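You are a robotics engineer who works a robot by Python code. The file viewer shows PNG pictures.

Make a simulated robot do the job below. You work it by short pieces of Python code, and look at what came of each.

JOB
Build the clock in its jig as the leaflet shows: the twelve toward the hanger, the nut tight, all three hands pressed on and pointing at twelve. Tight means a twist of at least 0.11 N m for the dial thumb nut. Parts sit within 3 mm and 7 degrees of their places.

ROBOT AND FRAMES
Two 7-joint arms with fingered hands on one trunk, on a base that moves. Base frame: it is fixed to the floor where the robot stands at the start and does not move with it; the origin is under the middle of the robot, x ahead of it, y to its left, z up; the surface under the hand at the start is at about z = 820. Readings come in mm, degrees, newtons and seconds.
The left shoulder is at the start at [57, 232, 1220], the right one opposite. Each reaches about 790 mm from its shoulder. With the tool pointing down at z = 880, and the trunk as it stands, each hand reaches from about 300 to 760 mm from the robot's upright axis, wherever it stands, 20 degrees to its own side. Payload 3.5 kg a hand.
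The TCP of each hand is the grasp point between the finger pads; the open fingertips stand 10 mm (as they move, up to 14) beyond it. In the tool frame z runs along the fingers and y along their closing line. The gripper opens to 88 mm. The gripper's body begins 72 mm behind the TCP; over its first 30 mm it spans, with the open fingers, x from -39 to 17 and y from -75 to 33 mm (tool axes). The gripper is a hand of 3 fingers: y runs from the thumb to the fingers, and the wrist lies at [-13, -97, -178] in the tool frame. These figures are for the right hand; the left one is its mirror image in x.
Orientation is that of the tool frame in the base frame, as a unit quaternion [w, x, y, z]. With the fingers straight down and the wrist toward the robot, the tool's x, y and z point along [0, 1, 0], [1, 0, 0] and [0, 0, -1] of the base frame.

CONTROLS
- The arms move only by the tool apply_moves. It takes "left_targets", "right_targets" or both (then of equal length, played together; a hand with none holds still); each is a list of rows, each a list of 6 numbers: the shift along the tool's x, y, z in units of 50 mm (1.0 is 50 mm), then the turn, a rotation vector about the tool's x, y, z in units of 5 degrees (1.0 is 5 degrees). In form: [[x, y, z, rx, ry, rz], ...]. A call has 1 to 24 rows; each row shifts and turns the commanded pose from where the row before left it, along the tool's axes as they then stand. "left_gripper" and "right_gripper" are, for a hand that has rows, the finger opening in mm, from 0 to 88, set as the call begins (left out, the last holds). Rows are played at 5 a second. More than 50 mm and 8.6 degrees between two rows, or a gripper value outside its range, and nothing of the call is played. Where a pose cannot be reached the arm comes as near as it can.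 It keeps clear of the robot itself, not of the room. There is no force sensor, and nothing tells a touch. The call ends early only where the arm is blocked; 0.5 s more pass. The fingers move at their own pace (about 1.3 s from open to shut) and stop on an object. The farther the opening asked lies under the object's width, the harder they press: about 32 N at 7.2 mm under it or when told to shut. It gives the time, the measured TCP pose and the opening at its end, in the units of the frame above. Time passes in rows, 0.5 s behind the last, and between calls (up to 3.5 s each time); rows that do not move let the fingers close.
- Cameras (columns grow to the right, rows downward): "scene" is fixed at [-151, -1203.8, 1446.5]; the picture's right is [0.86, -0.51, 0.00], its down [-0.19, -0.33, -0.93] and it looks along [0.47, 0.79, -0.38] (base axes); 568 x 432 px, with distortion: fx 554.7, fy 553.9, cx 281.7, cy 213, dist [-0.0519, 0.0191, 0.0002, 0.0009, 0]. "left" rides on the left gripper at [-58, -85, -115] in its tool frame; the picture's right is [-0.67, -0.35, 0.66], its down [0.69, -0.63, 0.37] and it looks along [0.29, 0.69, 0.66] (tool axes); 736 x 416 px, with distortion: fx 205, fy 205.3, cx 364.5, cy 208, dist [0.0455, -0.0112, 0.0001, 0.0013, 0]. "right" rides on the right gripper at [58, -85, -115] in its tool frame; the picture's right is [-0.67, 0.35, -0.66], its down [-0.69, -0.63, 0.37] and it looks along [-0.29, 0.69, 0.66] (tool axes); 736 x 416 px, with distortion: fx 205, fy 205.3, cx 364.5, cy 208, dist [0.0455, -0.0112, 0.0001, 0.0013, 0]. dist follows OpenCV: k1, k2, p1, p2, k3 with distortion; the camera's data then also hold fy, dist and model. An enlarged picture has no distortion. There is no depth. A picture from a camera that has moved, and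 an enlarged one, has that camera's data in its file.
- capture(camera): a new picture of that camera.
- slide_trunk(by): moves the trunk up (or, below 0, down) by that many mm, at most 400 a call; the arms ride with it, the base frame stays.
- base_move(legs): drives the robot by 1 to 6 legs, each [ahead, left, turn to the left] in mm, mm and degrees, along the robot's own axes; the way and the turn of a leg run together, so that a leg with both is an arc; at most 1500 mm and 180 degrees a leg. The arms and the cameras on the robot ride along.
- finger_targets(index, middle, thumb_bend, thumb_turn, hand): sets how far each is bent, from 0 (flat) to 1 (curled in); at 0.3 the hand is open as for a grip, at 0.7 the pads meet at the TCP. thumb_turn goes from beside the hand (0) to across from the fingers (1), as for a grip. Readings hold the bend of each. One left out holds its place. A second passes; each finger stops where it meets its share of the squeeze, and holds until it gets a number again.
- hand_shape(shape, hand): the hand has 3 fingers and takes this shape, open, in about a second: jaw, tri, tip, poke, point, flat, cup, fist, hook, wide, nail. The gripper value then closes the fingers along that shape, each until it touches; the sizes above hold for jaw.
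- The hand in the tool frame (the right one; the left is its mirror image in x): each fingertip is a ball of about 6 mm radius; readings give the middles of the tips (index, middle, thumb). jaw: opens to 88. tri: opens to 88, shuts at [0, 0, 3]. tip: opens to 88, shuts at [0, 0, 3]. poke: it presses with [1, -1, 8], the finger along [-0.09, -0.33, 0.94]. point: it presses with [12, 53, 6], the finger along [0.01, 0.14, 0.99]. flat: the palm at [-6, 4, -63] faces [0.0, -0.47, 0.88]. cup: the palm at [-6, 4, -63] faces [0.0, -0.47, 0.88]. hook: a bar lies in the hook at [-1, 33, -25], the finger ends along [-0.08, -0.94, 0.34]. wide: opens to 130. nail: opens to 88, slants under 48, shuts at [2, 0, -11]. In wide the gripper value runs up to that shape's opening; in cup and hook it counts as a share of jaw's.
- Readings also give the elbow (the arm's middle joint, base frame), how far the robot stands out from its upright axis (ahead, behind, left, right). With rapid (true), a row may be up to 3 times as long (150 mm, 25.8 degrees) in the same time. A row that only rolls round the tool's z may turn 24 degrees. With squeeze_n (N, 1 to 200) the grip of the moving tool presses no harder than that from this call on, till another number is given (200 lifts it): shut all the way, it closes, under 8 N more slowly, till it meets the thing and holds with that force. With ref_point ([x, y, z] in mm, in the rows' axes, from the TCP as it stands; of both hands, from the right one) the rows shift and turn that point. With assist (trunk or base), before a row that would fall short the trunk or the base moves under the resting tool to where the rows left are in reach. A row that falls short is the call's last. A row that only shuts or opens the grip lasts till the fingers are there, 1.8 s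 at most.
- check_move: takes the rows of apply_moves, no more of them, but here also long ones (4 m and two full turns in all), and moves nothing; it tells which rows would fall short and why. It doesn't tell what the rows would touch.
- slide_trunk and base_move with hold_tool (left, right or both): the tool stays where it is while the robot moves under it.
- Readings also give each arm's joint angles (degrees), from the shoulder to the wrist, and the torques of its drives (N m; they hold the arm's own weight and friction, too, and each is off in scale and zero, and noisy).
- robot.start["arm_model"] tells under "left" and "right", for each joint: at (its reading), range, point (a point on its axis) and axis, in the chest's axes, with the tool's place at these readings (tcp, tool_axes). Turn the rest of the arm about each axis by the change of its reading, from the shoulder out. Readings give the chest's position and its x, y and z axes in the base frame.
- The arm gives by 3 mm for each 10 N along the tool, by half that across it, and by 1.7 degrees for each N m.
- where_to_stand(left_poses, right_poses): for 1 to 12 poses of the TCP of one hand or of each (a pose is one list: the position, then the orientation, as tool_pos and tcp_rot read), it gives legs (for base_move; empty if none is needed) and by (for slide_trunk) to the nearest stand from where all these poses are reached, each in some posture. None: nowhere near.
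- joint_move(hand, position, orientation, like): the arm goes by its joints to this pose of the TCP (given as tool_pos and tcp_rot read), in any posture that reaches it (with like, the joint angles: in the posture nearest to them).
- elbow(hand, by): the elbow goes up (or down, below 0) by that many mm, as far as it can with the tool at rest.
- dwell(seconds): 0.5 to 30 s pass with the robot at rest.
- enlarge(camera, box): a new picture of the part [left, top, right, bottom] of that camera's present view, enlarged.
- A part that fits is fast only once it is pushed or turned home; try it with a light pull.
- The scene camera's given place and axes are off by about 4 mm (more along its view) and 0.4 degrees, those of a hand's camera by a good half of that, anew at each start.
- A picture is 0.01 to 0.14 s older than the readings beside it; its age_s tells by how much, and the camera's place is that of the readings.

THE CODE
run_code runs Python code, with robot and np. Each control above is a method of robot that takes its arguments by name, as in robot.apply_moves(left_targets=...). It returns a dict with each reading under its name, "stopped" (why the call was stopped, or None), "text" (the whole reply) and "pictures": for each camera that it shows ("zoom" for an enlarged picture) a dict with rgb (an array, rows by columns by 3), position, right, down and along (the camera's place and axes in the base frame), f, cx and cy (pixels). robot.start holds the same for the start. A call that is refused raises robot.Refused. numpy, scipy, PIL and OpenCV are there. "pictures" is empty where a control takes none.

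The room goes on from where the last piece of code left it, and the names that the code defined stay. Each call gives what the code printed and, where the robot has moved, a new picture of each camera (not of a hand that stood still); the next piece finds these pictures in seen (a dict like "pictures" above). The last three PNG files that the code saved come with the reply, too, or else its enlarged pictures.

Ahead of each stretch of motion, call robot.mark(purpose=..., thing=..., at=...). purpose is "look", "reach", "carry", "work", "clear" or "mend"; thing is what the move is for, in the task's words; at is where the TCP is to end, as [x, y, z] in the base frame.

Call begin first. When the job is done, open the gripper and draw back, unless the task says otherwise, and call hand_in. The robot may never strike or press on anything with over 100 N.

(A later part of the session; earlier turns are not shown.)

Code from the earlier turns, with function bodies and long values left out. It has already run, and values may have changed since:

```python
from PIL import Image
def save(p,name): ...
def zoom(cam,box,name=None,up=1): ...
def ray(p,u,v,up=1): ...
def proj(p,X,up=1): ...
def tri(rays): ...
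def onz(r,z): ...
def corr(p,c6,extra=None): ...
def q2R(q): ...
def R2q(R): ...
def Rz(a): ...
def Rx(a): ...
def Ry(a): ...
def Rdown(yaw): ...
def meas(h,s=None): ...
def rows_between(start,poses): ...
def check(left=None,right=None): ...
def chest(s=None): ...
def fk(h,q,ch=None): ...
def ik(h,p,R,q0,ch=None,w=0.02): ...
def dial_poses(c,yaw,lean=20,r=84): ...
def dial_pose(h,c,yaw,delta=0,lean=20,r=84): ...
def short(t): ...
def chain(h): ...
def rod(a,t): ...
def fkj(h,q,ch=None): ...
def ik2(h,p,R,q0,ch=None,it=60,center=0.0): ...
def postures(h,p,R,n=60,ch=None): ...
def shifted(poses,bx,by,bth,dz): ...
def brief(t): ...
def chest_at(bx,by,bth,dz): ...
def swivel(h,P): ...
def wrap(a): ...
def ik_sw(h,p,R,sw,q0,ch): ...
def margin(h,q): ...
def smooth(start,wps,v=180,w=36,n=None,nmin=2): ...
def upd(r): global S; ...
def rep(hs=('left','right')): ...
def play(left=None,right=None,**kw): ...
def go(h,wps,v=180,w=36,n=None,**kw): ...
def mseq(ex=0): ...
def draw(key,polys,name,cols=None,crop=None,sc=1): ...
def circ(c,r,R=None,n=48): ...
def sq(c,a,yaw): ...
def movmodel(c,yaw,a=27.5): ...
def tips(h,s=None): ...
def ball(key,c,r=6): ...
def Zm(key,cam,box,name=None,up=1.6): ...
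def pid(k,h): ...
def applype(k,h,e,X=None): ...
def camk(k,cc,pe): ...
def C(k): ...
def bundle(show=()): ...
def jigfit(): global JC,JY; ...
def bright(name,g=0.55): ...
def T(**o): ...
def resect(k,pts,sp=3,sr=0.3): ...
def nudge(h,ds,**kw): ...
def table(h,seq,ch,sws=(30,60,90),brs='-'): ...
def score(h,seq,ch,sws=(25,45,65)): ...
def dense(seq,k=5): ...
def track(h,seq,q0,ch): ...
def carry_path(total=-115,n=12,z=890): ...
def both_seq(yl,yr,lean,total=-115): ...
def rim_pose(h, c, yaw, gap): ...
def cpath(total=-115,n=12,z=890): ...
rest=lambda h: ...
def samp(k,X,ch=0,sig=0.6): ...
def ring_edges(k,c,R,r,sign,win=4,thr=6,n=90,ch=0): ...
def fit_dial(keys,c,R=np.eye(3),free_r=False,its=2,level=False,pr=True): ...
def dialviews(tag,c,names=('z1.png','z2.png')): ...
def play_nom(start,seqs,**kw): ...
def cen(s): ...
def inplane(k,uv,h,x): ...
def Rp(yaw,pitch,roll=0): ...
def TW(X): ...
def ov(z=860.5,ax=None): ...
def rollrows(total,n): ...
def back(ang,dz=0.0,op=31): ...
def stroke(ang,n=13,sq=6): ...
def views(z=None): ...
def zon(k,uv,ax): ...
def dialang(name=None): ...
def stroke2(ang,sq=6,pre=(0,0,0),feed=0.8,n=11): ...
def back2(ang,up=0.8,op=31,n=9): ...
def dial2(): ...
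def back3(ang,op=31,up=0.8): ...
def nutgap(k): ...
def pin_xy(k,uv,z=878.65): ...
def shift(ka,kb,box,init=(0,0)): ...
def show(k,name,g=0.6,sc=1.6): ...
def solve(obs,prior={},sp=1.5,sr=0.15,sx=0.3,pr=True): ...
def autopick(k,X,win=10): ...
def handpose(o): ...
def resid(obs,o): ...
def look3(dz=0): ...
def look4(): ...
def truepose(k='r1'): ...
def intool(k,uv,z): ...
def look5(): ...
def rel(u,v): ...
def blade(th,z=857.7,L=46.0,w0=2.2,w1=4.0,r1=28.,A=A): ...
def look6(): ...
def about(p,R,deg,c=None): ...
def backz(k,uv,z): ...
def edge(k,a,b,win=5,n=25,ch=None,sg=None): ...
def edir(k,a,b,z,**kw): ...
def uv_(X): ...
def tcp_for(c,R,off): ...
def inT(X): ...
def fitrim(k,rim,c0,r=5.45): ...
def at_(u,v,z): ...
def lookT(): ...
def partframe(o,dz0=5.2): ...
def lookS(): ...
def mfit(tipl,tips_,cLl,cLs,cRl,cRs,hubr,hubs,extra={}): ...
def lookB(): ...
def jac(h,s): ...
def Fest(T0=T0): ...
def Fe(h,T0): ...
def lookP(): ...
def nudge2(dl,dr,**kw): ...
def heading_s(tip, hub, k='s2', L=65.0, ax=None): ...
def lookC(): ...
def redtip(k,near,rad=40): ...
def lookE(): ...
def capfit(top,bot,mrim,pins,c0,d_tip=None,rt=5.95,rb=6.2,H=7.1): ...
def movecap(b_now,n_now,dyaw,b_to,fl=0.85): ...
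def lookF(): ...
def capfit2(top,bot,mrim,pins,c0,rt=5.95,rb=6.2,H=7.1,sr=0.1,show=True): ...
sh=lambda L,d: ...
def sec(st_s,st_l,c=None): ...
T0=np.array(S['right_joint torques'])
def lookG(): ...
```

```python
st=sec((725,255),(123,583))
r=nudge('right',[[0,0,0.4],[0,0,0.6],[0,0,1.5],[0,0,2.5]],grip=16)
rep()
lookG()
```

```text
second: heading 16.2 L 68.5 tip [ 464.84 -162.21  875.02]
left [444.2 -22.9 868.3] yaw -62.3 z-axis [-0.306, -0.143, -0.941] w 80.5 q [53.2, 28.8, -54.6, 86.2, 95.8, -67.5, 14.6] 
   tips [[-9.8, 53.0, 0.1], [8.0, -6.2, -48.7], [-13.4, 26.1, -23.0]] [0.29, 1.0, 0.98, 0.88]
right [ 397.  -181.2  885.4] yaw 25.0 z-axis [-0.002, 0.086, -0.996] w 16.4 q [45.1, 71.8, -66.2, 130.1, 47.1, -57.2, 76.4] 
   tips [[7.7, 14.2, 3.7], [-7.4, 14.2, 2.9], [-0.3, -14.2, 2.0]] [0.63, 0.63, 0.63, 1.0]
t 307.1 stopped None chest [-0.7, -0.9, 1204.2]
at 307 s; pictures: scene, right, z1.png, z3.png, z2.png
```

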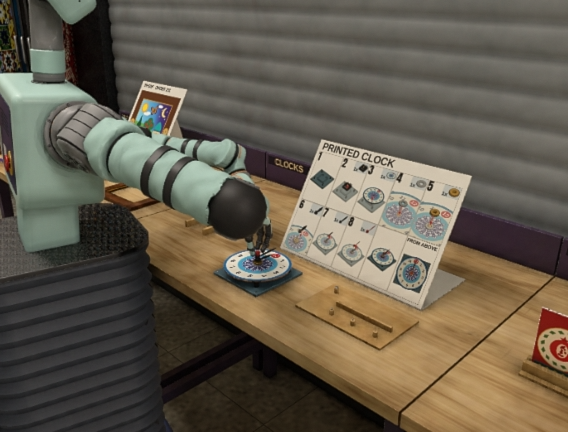

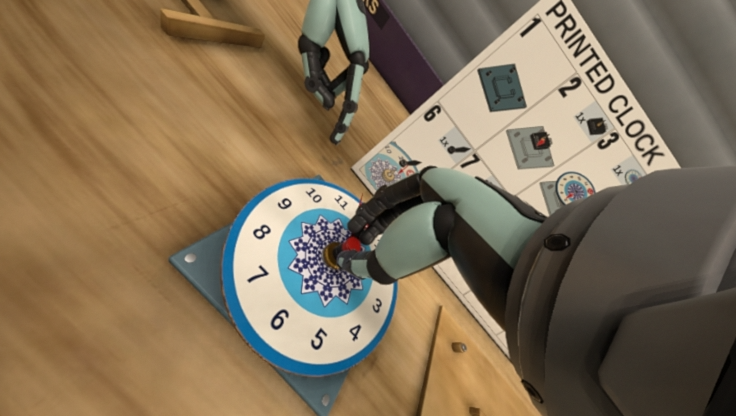

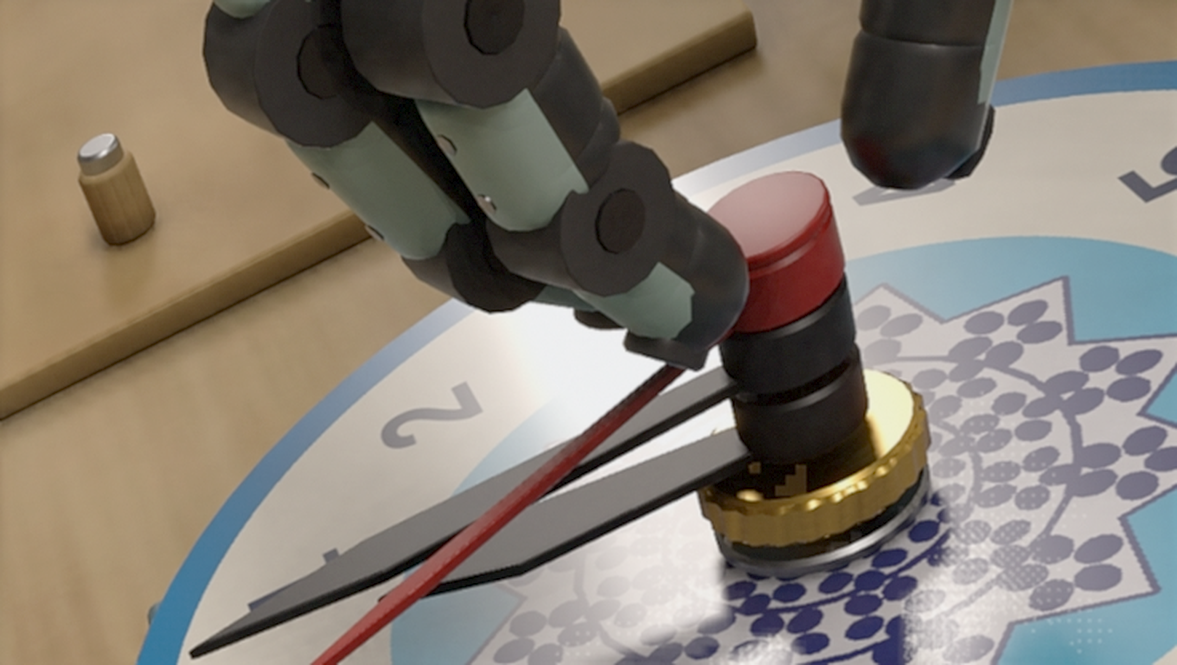

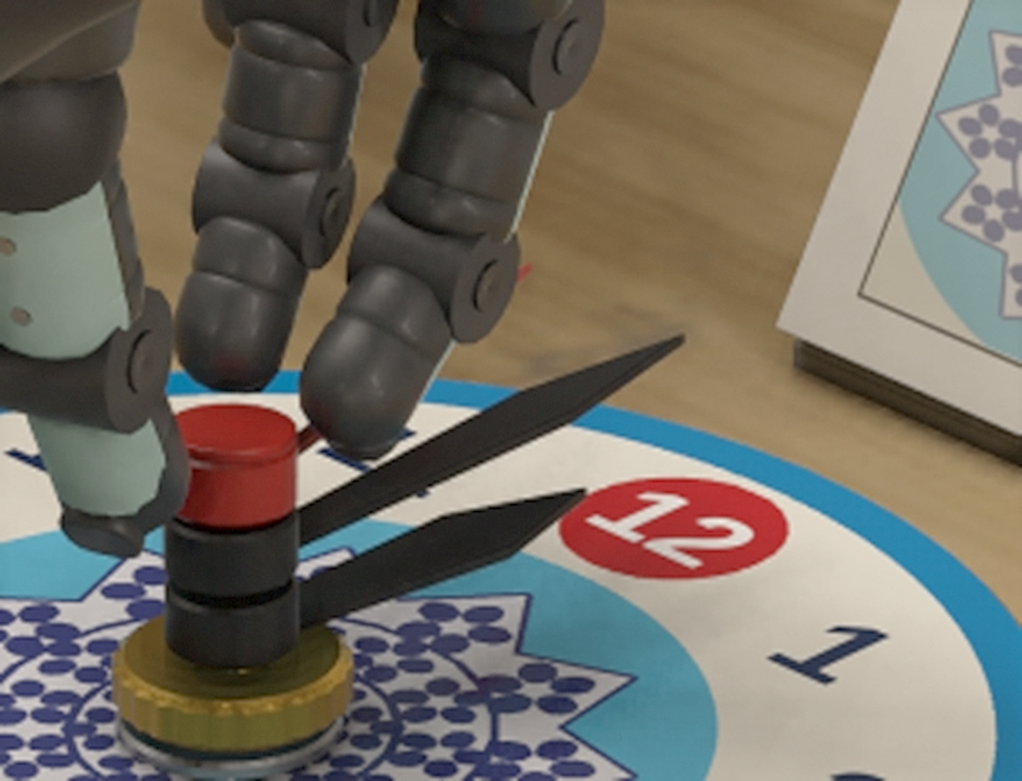

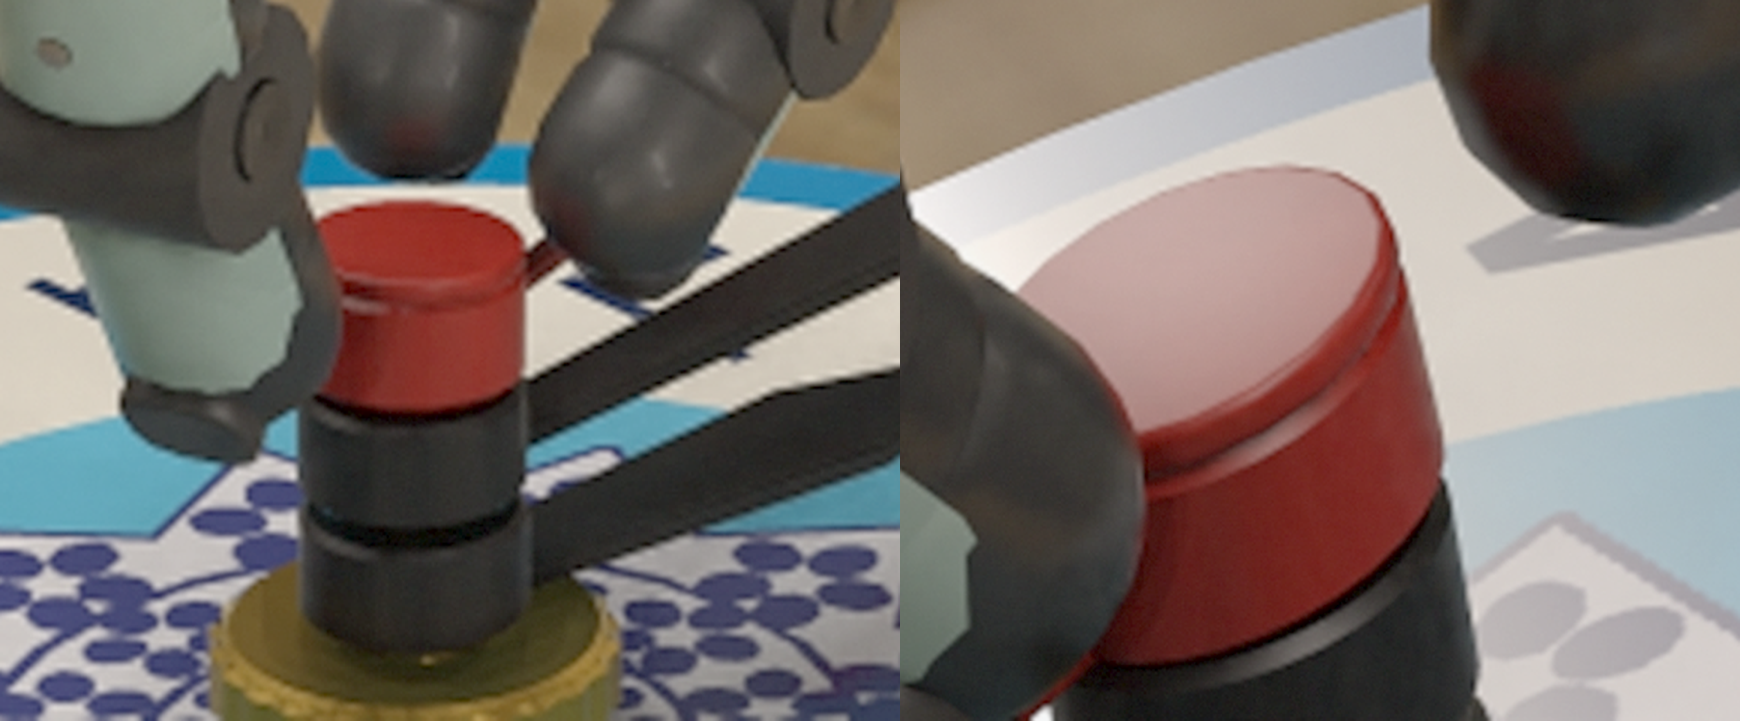

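```python
Zm('l5','left',[362,90,446,160],'z1.png'); bright('z1.png',0.65)
Zm('r3','right',[325,190,385,270],'z2.png'); bright('z2.png',0.6)
Image.open('f3.png').save('z3.png')
```

```text
at 307 s; pictures: z1.png, z2.png, z3.png
```

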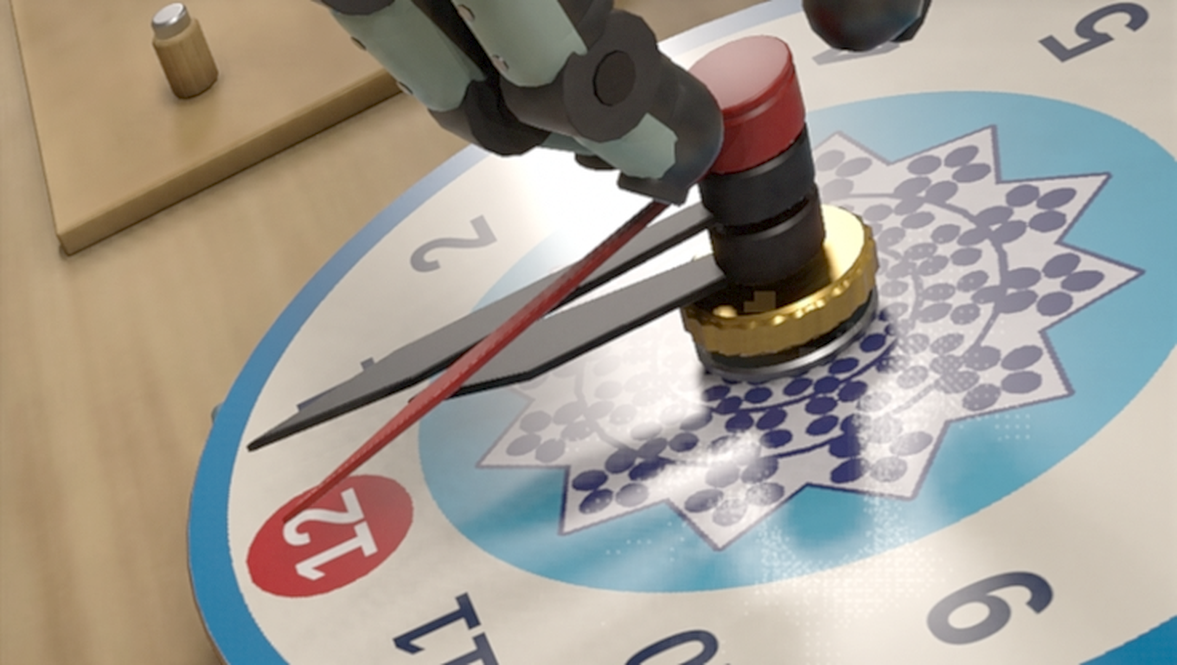

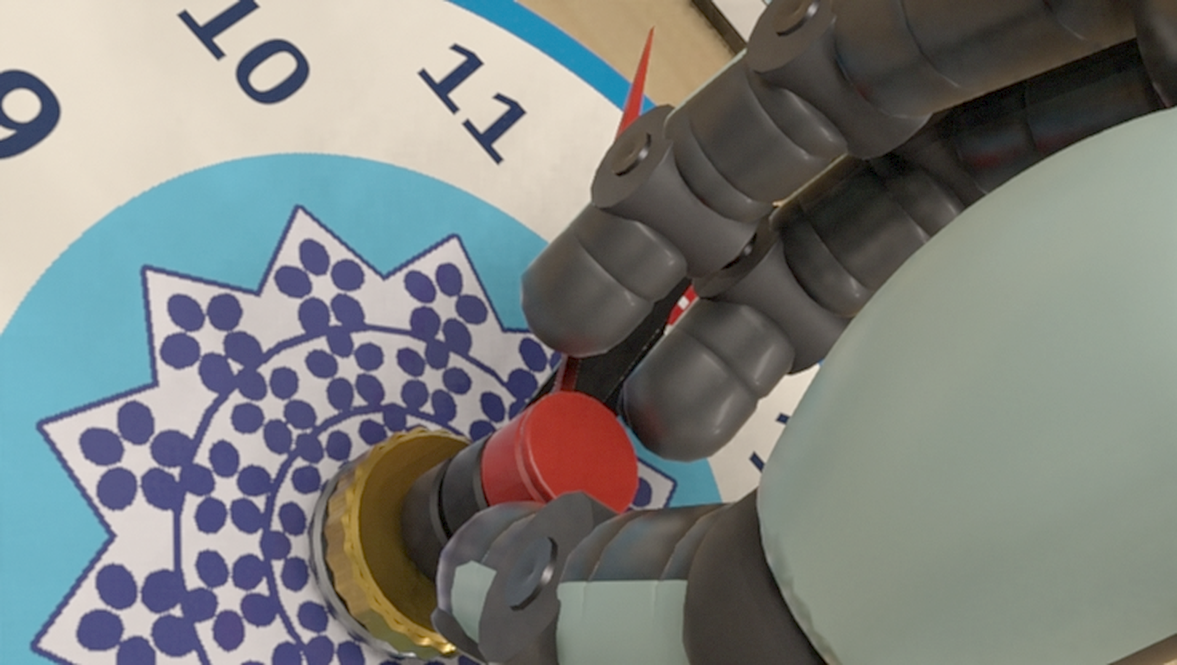

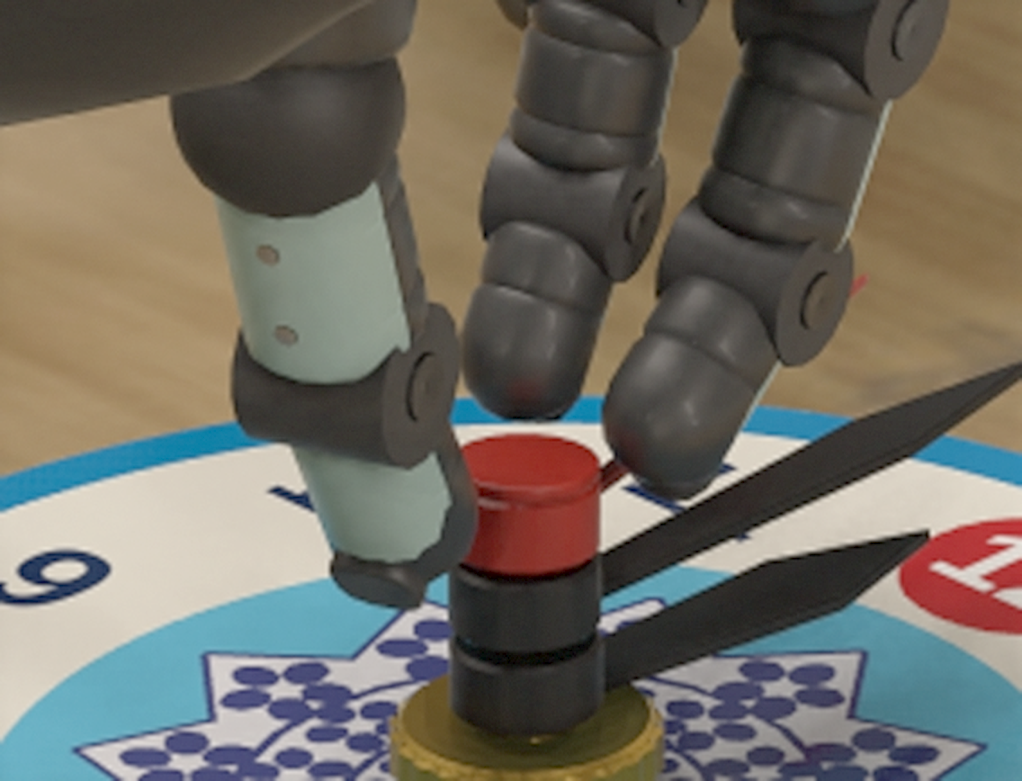

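```python
o=solve(dict(mt=dict(s2=(683,337),l5=(250,447)),ht=dict(s2=(585,490),l5=(410,401)),peg=dict(l5=(169,16),l2=(99,146)),st=dict(s2=(530,267),l5=(283,520),r3=(652,28))),prior={'mt':[460.99,-160.65,866.39],'ht':[443.26,-171.84,858.59],'peg':list(T(l2=(99,146),l5=(169,16))[0])} if False else {'mt':[460.99,-160.65,866.39],'ht':[443.26,-171.84,858.59]}) if False else None
o=solve(dict(mt=dict(s2=(683,337),l5=(250,447)),ht=dict(s2=(585,490),l5=(410,401)),st=dict(s2=(530,267),l5=(283,520))),prior={'mt':[460.99,-160.65,866.39],'ht':[443.26,-171.84,858.59]})
d=o['st']-[399.05,-181.3,0]; print(np.degrees(np.arctan2(d[1],d[0])),np.hypot(*d[:2]),d[2])
Zm('l3','left',[408,84,430,108],'z1.png'); bright('z1.png',0.55)
Zm('l6','left',[374,126,392,148],'z2.png')
Zm('r4','right',[335,232,368,260],'z3.png'); bright('z3.png',0.55)
```

```text
('left', 444.2, -22.9, 868.3) [ 0.29  0.44 -0.45 -0.   -0.01  0.03]
{'mt': array([ 460.87, -160.62,  866.28]), 'ht': array([ 443.21, -171.84,  858.63]), 'st': array([ 454.39, -141.68,  867.87])} rms 0.3 max 0.7
35.60081936159974 68.05779641040725 867.8741363200445
at 307 s; pictures: z1.png, z2.png, z3.png
```

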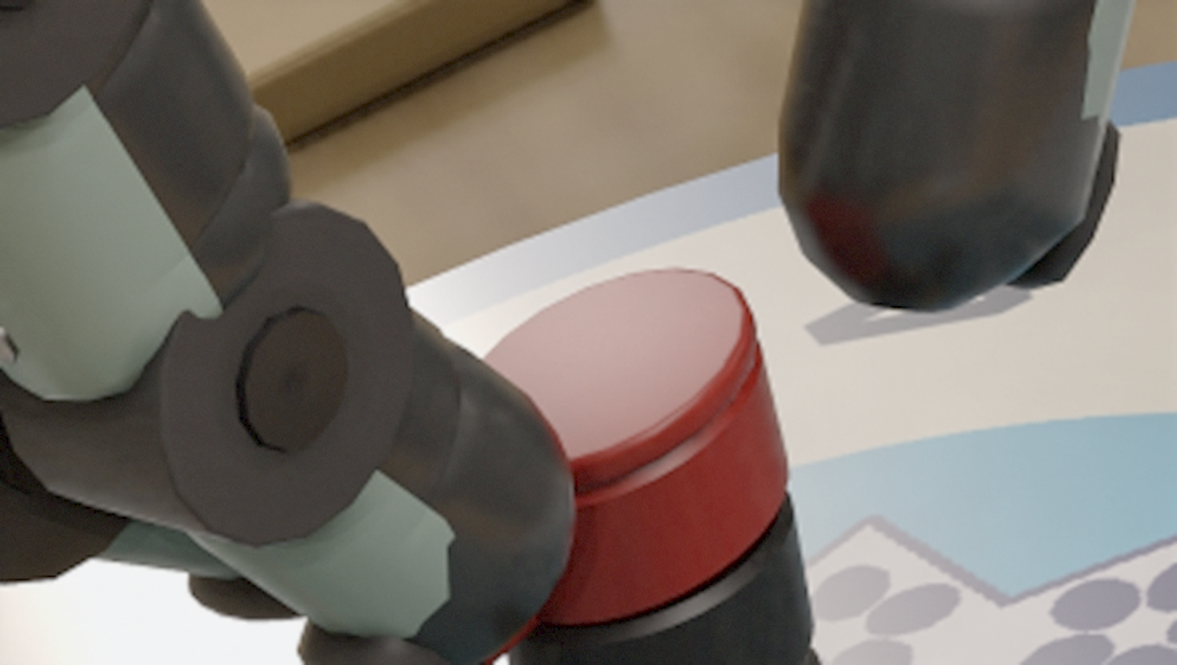

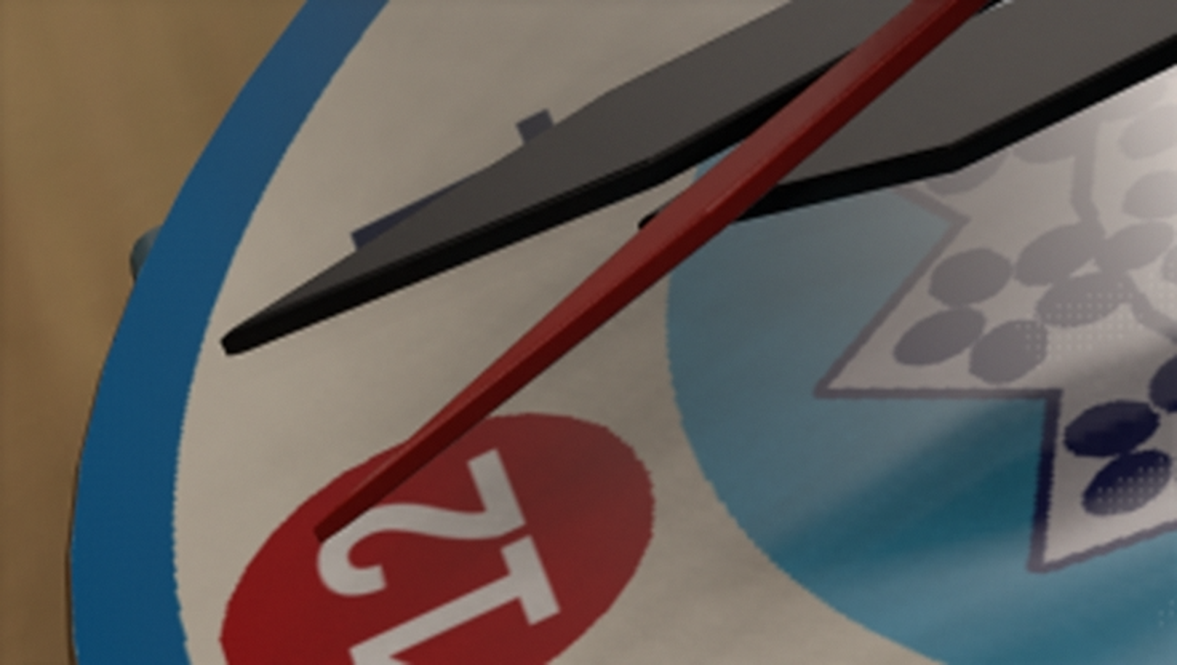

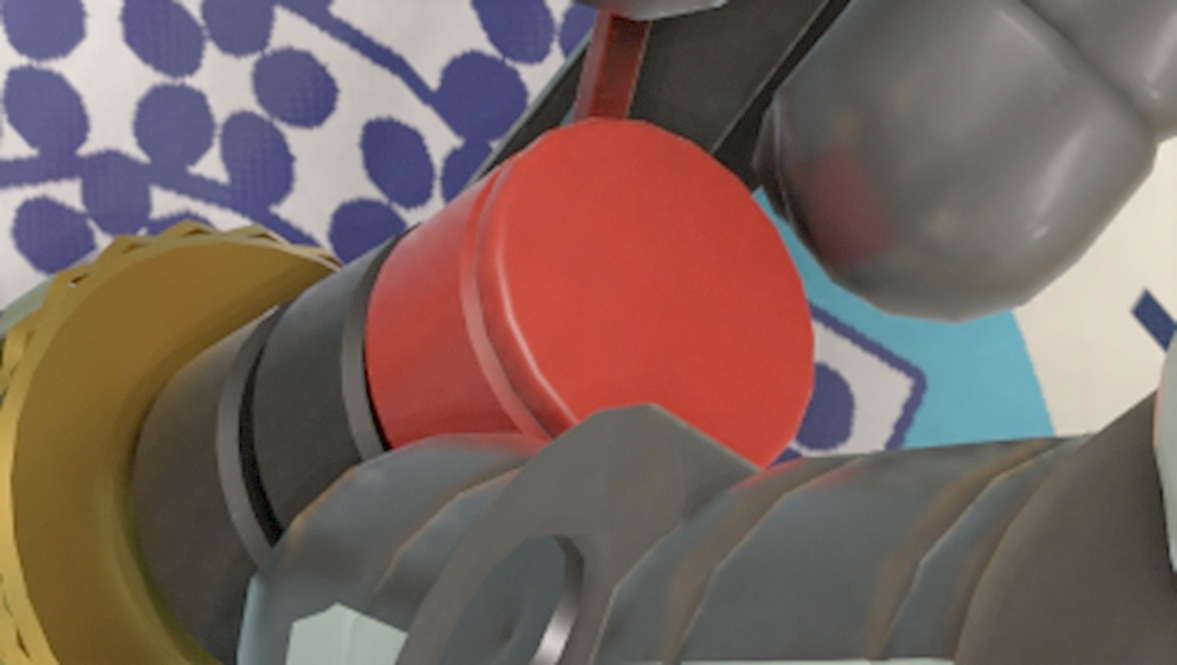

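```python
Zm('r5','right',[325,190,385,270],None); Zm('s3','scene',[251,243,263,255],None,up=1.8)
o=solve(dict(st=dict(s3=(865,280),r5=(652,28),l5=(283,520)),cap=dict(s3=(529,461),r5=(577,455),l3=(608,365)),ind=dict(s3=(527,356),r5=(583,296)),mid=dict(s3=(667,425),r5=(688,398))))
ax=np.array([399.05,-181.3])
for k in o: d=o[k][:2]-ax; print(k,'r',np.hypot(*d).round(1),'az',np.degrees(np.arctan2(d[1],d[0])).round(1),'z',o[k][2].round(1))
print(tips('right'))
draw('s3',[ball('s3',o['ind'],5.2),ball('s3',o['mid'],5.2)],'z3.png'); draw('r5',[ball('r5',o['ind'],5.2),ball('r5',o['mid'],5.2)],'z2.png'); draw('l3',[ball('l3',o['ind'],5.2),ball('l3',o['mid'],5.2)],'z1.png')
for n in '123': bright(f'z{n}.png',0.6)
```

```text
('right', 397.0, -181.2, 885.4) [ 0.18 -0.65 -1.53  0.02  0.05  0.05]
('left', 444.2, -22.9, 868.3) [ 0.94 -1.14 -1.83  0.03  0.03  0.08]
{'st': array([ 454.53, -141.59,  867.62]), 'cap': array([ 399.23, -180.76,  879.75]), 'ind': array([ 406.46, -168.08,  882.87]), 'mid': array([ 412.73, -181.72,  880.96])} rms 1.17 max 2.8
st r 68.2 az 35.6 z 867.6
cap r 0.6 az 72.1 z 879.7
ind r 15.2 az 60.7 z 882.9
mid r 13.7 az -1.8 z 881.0
[[ 406.59 -167.93  882.82]
 [ 412.99 -181.62  882.42]
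 [ 384.26 -187.3   882.89]]
at 307 s; pictures: z1.png, z2.png, z3.png
```

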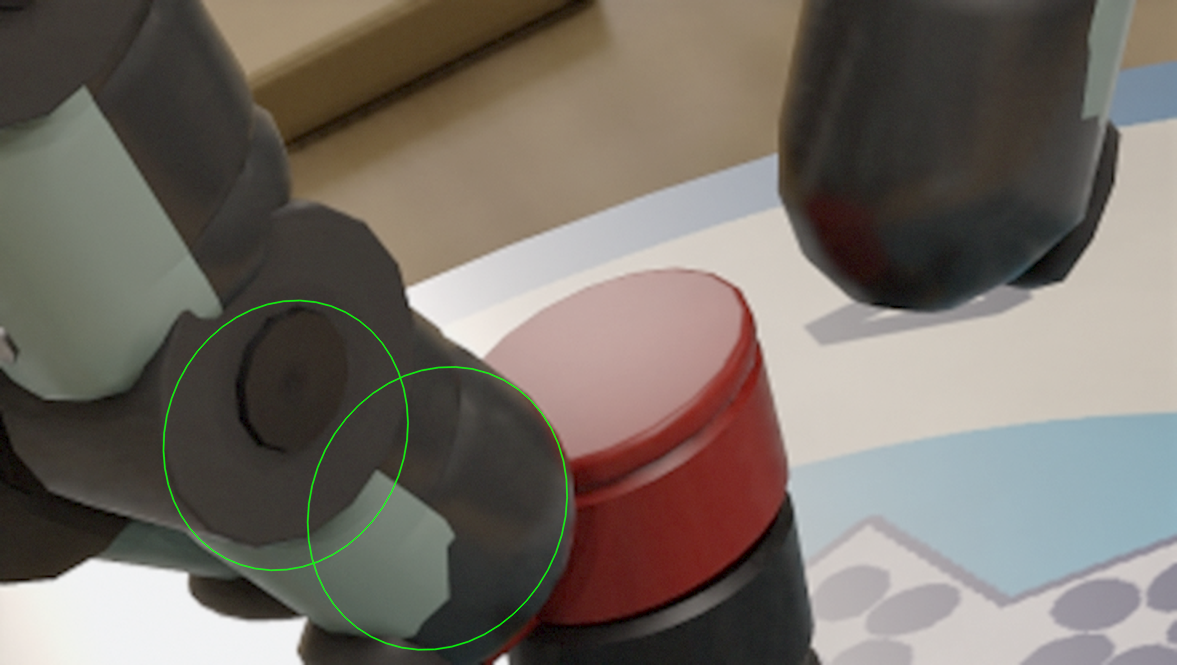

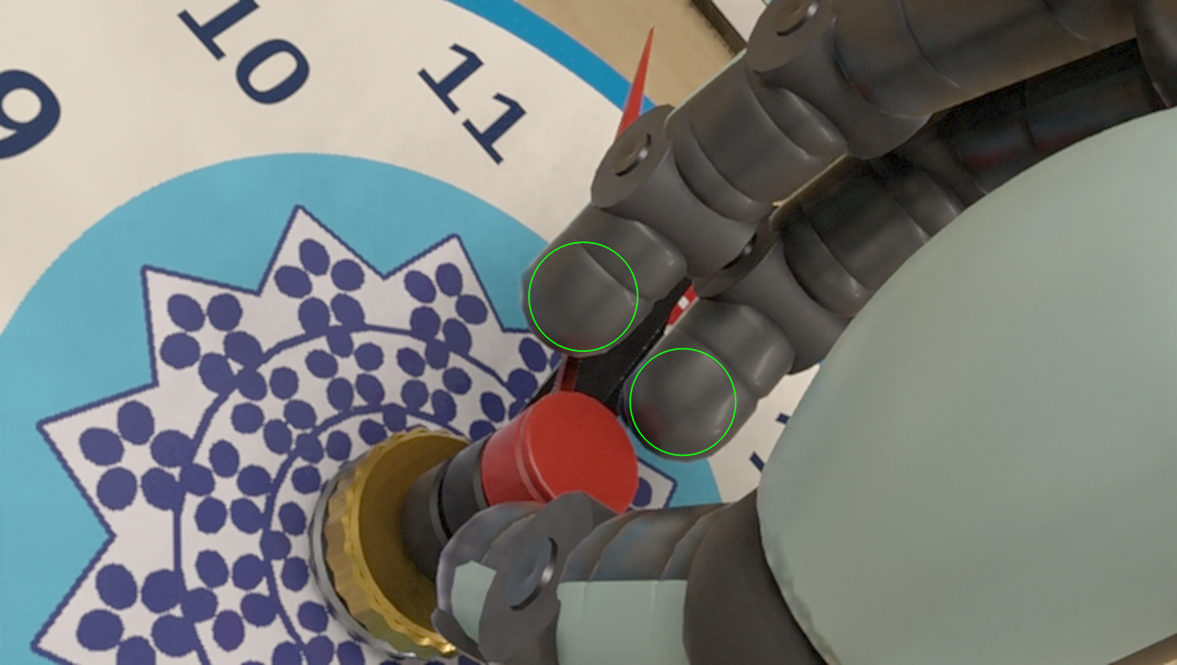

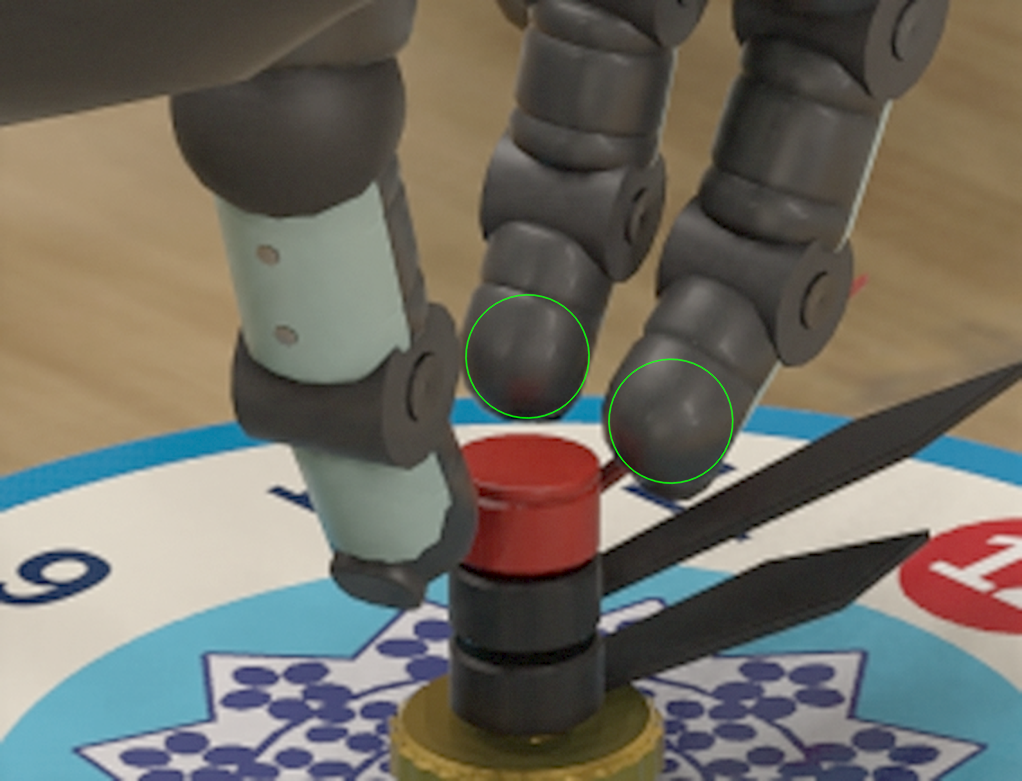

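```python
robot.mark(purpose="mend",thing="second hand",at=[397.4,-180,880])
xt=np.array([-0.42,0.906,0]); yt=np.array([0.906,0.42,0])
d=1.1*xt+0.8*yt
r=nudge('right',[list(d*0.5+[0,0,-0.3])+[-2.2,-1.0,0],list(d*0.5+[0,0,-0.7])+[-2.2,-1.0,0],[0,0,-1.5,-1.0,-0.5,0],[0,0,-1.7],[0,0,-1.6]])
rep()
def lookH():
    Zm('s2','scene',[248,234,290,266],'z3.png',up=1.8); Zm('l5','left',[362,90,446,160],'z1.png'); Zm('r5','right',[325,190,385,270],'z2.png')
    for n in '123': bright(f'z{n}.png',0.62)
lookH()
```

```text
left [444.2 -22.9 868.3] yaw -62.3 z-axis [-0.306, -0.143, -0.941] w 80.5 q [53.2, 28.9, -54.6, 86.3, 95.8, -67.5, 14.6] 
   tips [[-9.8, 53.0, 0.1], [8.0, -6.2, -48.7], [-13.4, 26.1, -23.0]] [0.29, 1.0, 0.98, 0.88]
right [ 396.9 -179.8  878.1] yaw 25.3 z-axis [0.041, -0.01, -0.999] w 16.4 q [45.2, 68.5, -67.2, 130.9, 44.2, -66.2, 79.4] 
   tips [[7.7, 14.2, 3.7], [-7.4, 14.2, 2.9], [-0.3, -14.2, 2.0]] [0.63, 0.63, 0.63, 1.0]
t 308.5 stopped None chest [-0.8, -0.9, 1204.2]
at 309 s; pictures: scene, right, z1.png, z2.png, z3.png
```

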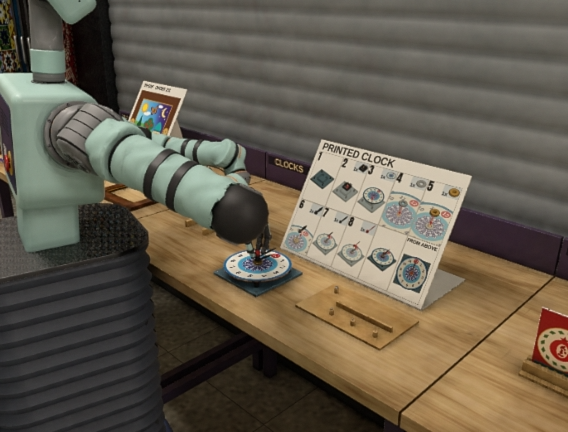

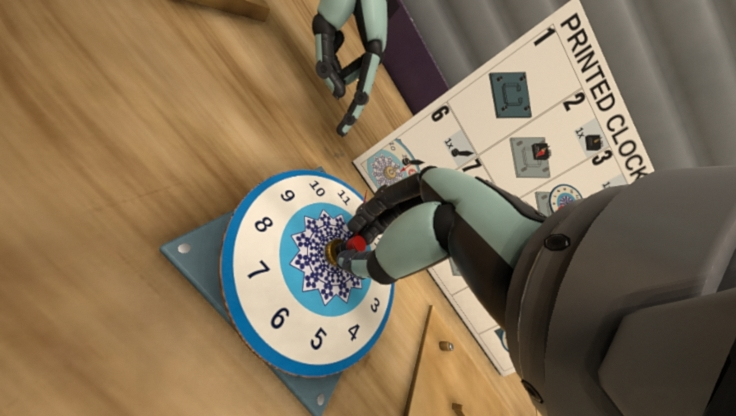

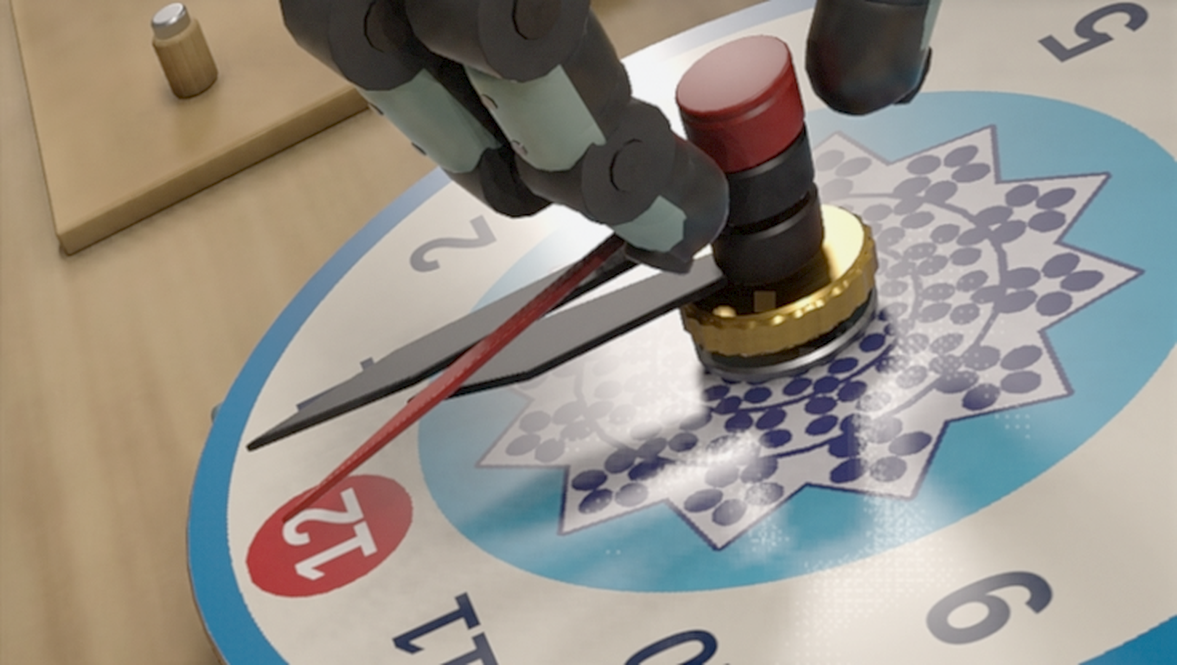

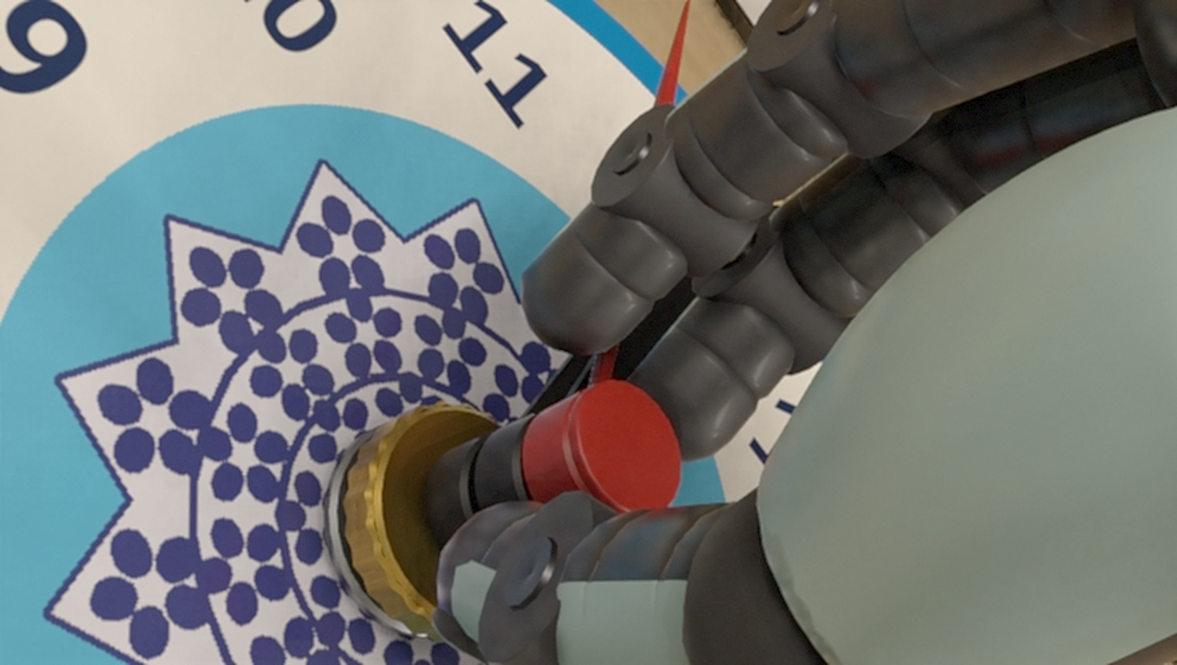

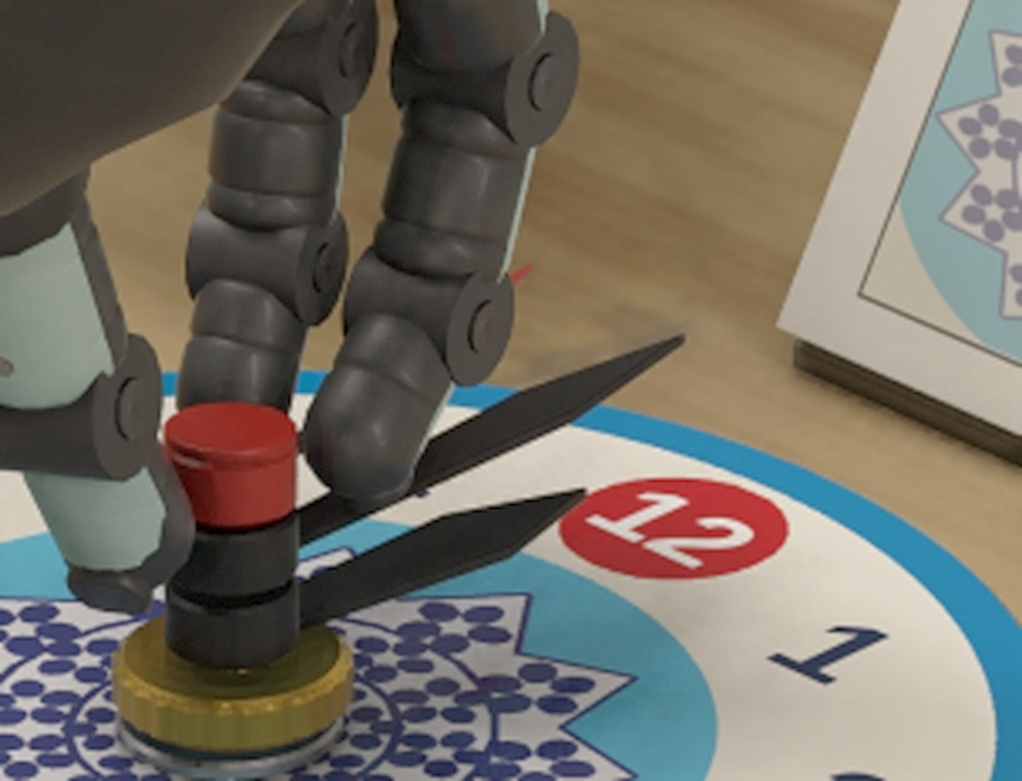

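```python
o=solve(dict(st=dict(s2=(530,267),l5=(283,520)),cap=dict(s2=(231,428),r5=(629,444),l5=(735,74)),mt=dict(s2=(683,337),l5=(250,447)),ind=dict(r5=(583,296),l5=(675,198)),mid=dict(s2=(361,438),r5=(688,398))),prior={'cap':[399.2,-180.9,879.9]})
for k in o: d=o[k][:2]-ax; print(k,'r',np.hypot(*d).round(1),'az',np.degrees(np.arctan2(d[1],d[0])).round(1),'z',o[k][2].round(1))
print(tips('right'))
draw('s2',[ball('s2',o['ind'],5.5),ball('s2',o['mid'],5.5)],'z3.png'); draw('l5',[ball('l5',o['ind'],5.5),ball('l5',o['mid'],5.5)],'z1.png')
for n in '13': bright(f'z{n}.png',0.6)
```

```text
('left', 444.2, -22.9, 868.3) [ 0.53  0.27 -0.8  -0.01  0.02  0.06]
('right', 396.9, -179.8, 878.1) [ 0.51 -0.12 -0.18  0.01  0.01 -0.01]
{'st': array([ 454.57, -141.36,  867.7 ]), 'cap': array([ 399.11, -180.87,  879.95]), 'mt': array([ 461.03, -160.28,  866.06]), 'ind': array([ 407.09, -167.32,  875.52]), 'mid': array([ 413.36, -180.98,  875.72])} rms 0.41 max 0.8
st r 68.4 az 35.7 z 867.7
cap r 0.4 az 82.4 z 879.9
mt r 65.4 az 18.7 z 866.1
ind r 16.1 az 60.1 z 875.5
mid r 14.3 az 1.3 z 875.7
[[ 406.6  -166.81  874.67]
 [ 413.01 -180.46  875.87]
 [ 384.28 -186.15  875.64]]
at 309 s; pictures: z1.png, z3.png
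```

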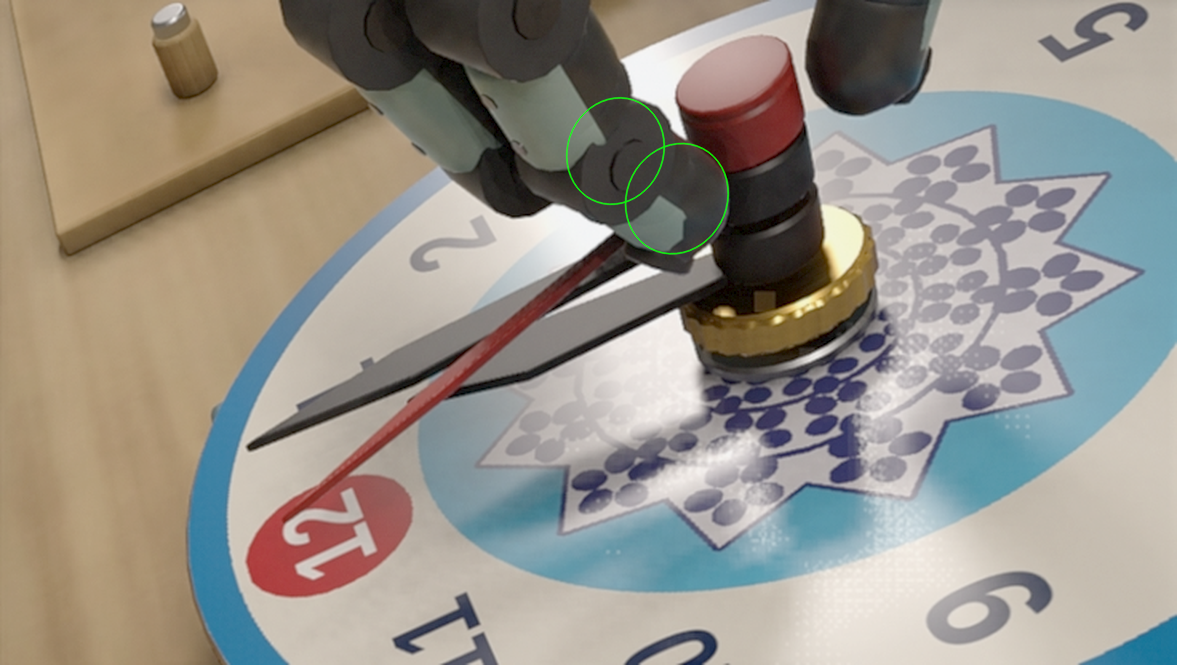

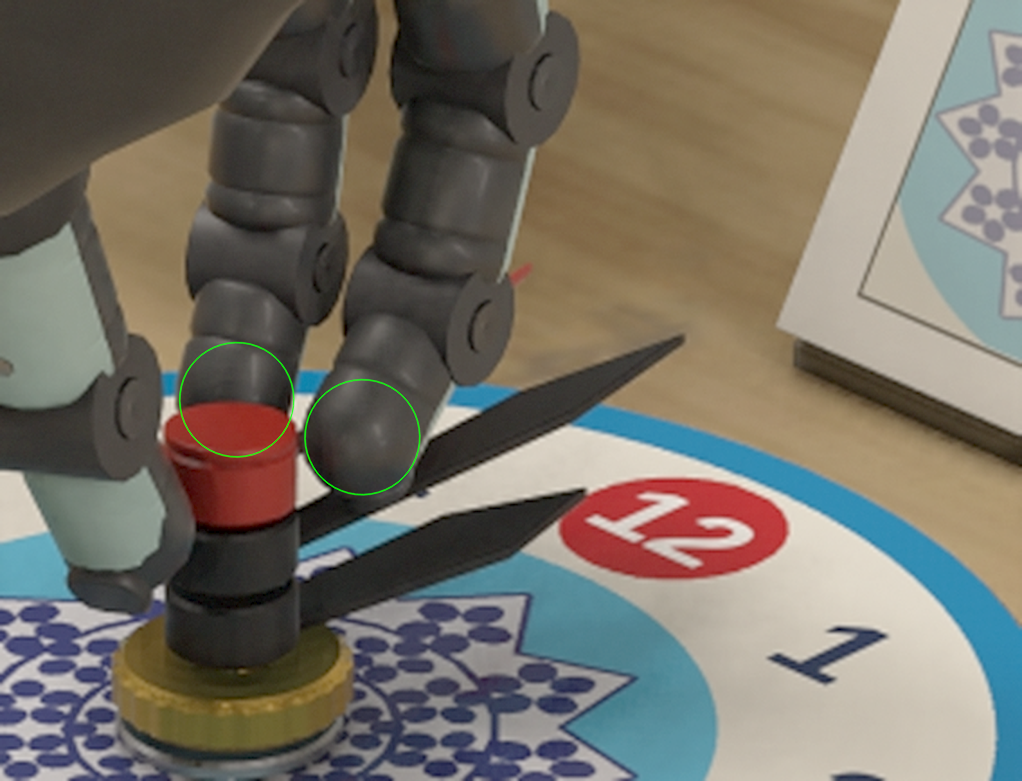

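```python
robot.mark(purpose="mend",thing="second hand",at=[400.4,-184,878.4])
r=nudge('right',[[0.8,-0.7,0.15],[0.9,-0.9,0.15],[0.8,-1.0,0],[0.6,-0.9,0],[0.35,-0.7,0]])
rep(); lookH()
```

```text
left [444.1 -22.9 868.3] yaw -62.3 z-axis [-0.306, -0.143, -0.941] w 80.5 q [53.2, 28.8, -54.6, 86.3, 95.8, -67.5, 14.6] 
   tips [[-9.8, 53.0, 0.1], [8.0, -6.2, -48.7], [-13.4, 26.1, -23.0]] [0.29, 1.0, 0.98, 0.88]
right [ 401.1 -184.   878.8] yaw 25.2 z-axis [0.042, -0.008, -0.999] w 16.4 q [45.1, 69.2, -67.0, 130.3, 44.3, -64.7, 78.3] 
   tips [[7.7, 14.2, 3.7], [-7.4, 14.2, 2.9], [-0.3, -14.2, 2.0]] [0.63, 0.63, 0.63, 1.0]
t 309.8 stopped None chest [-0.8, -0.9, 1204.2]
at 310 s; pictures: scene, right, z1.png, z2.png, z3.png
```

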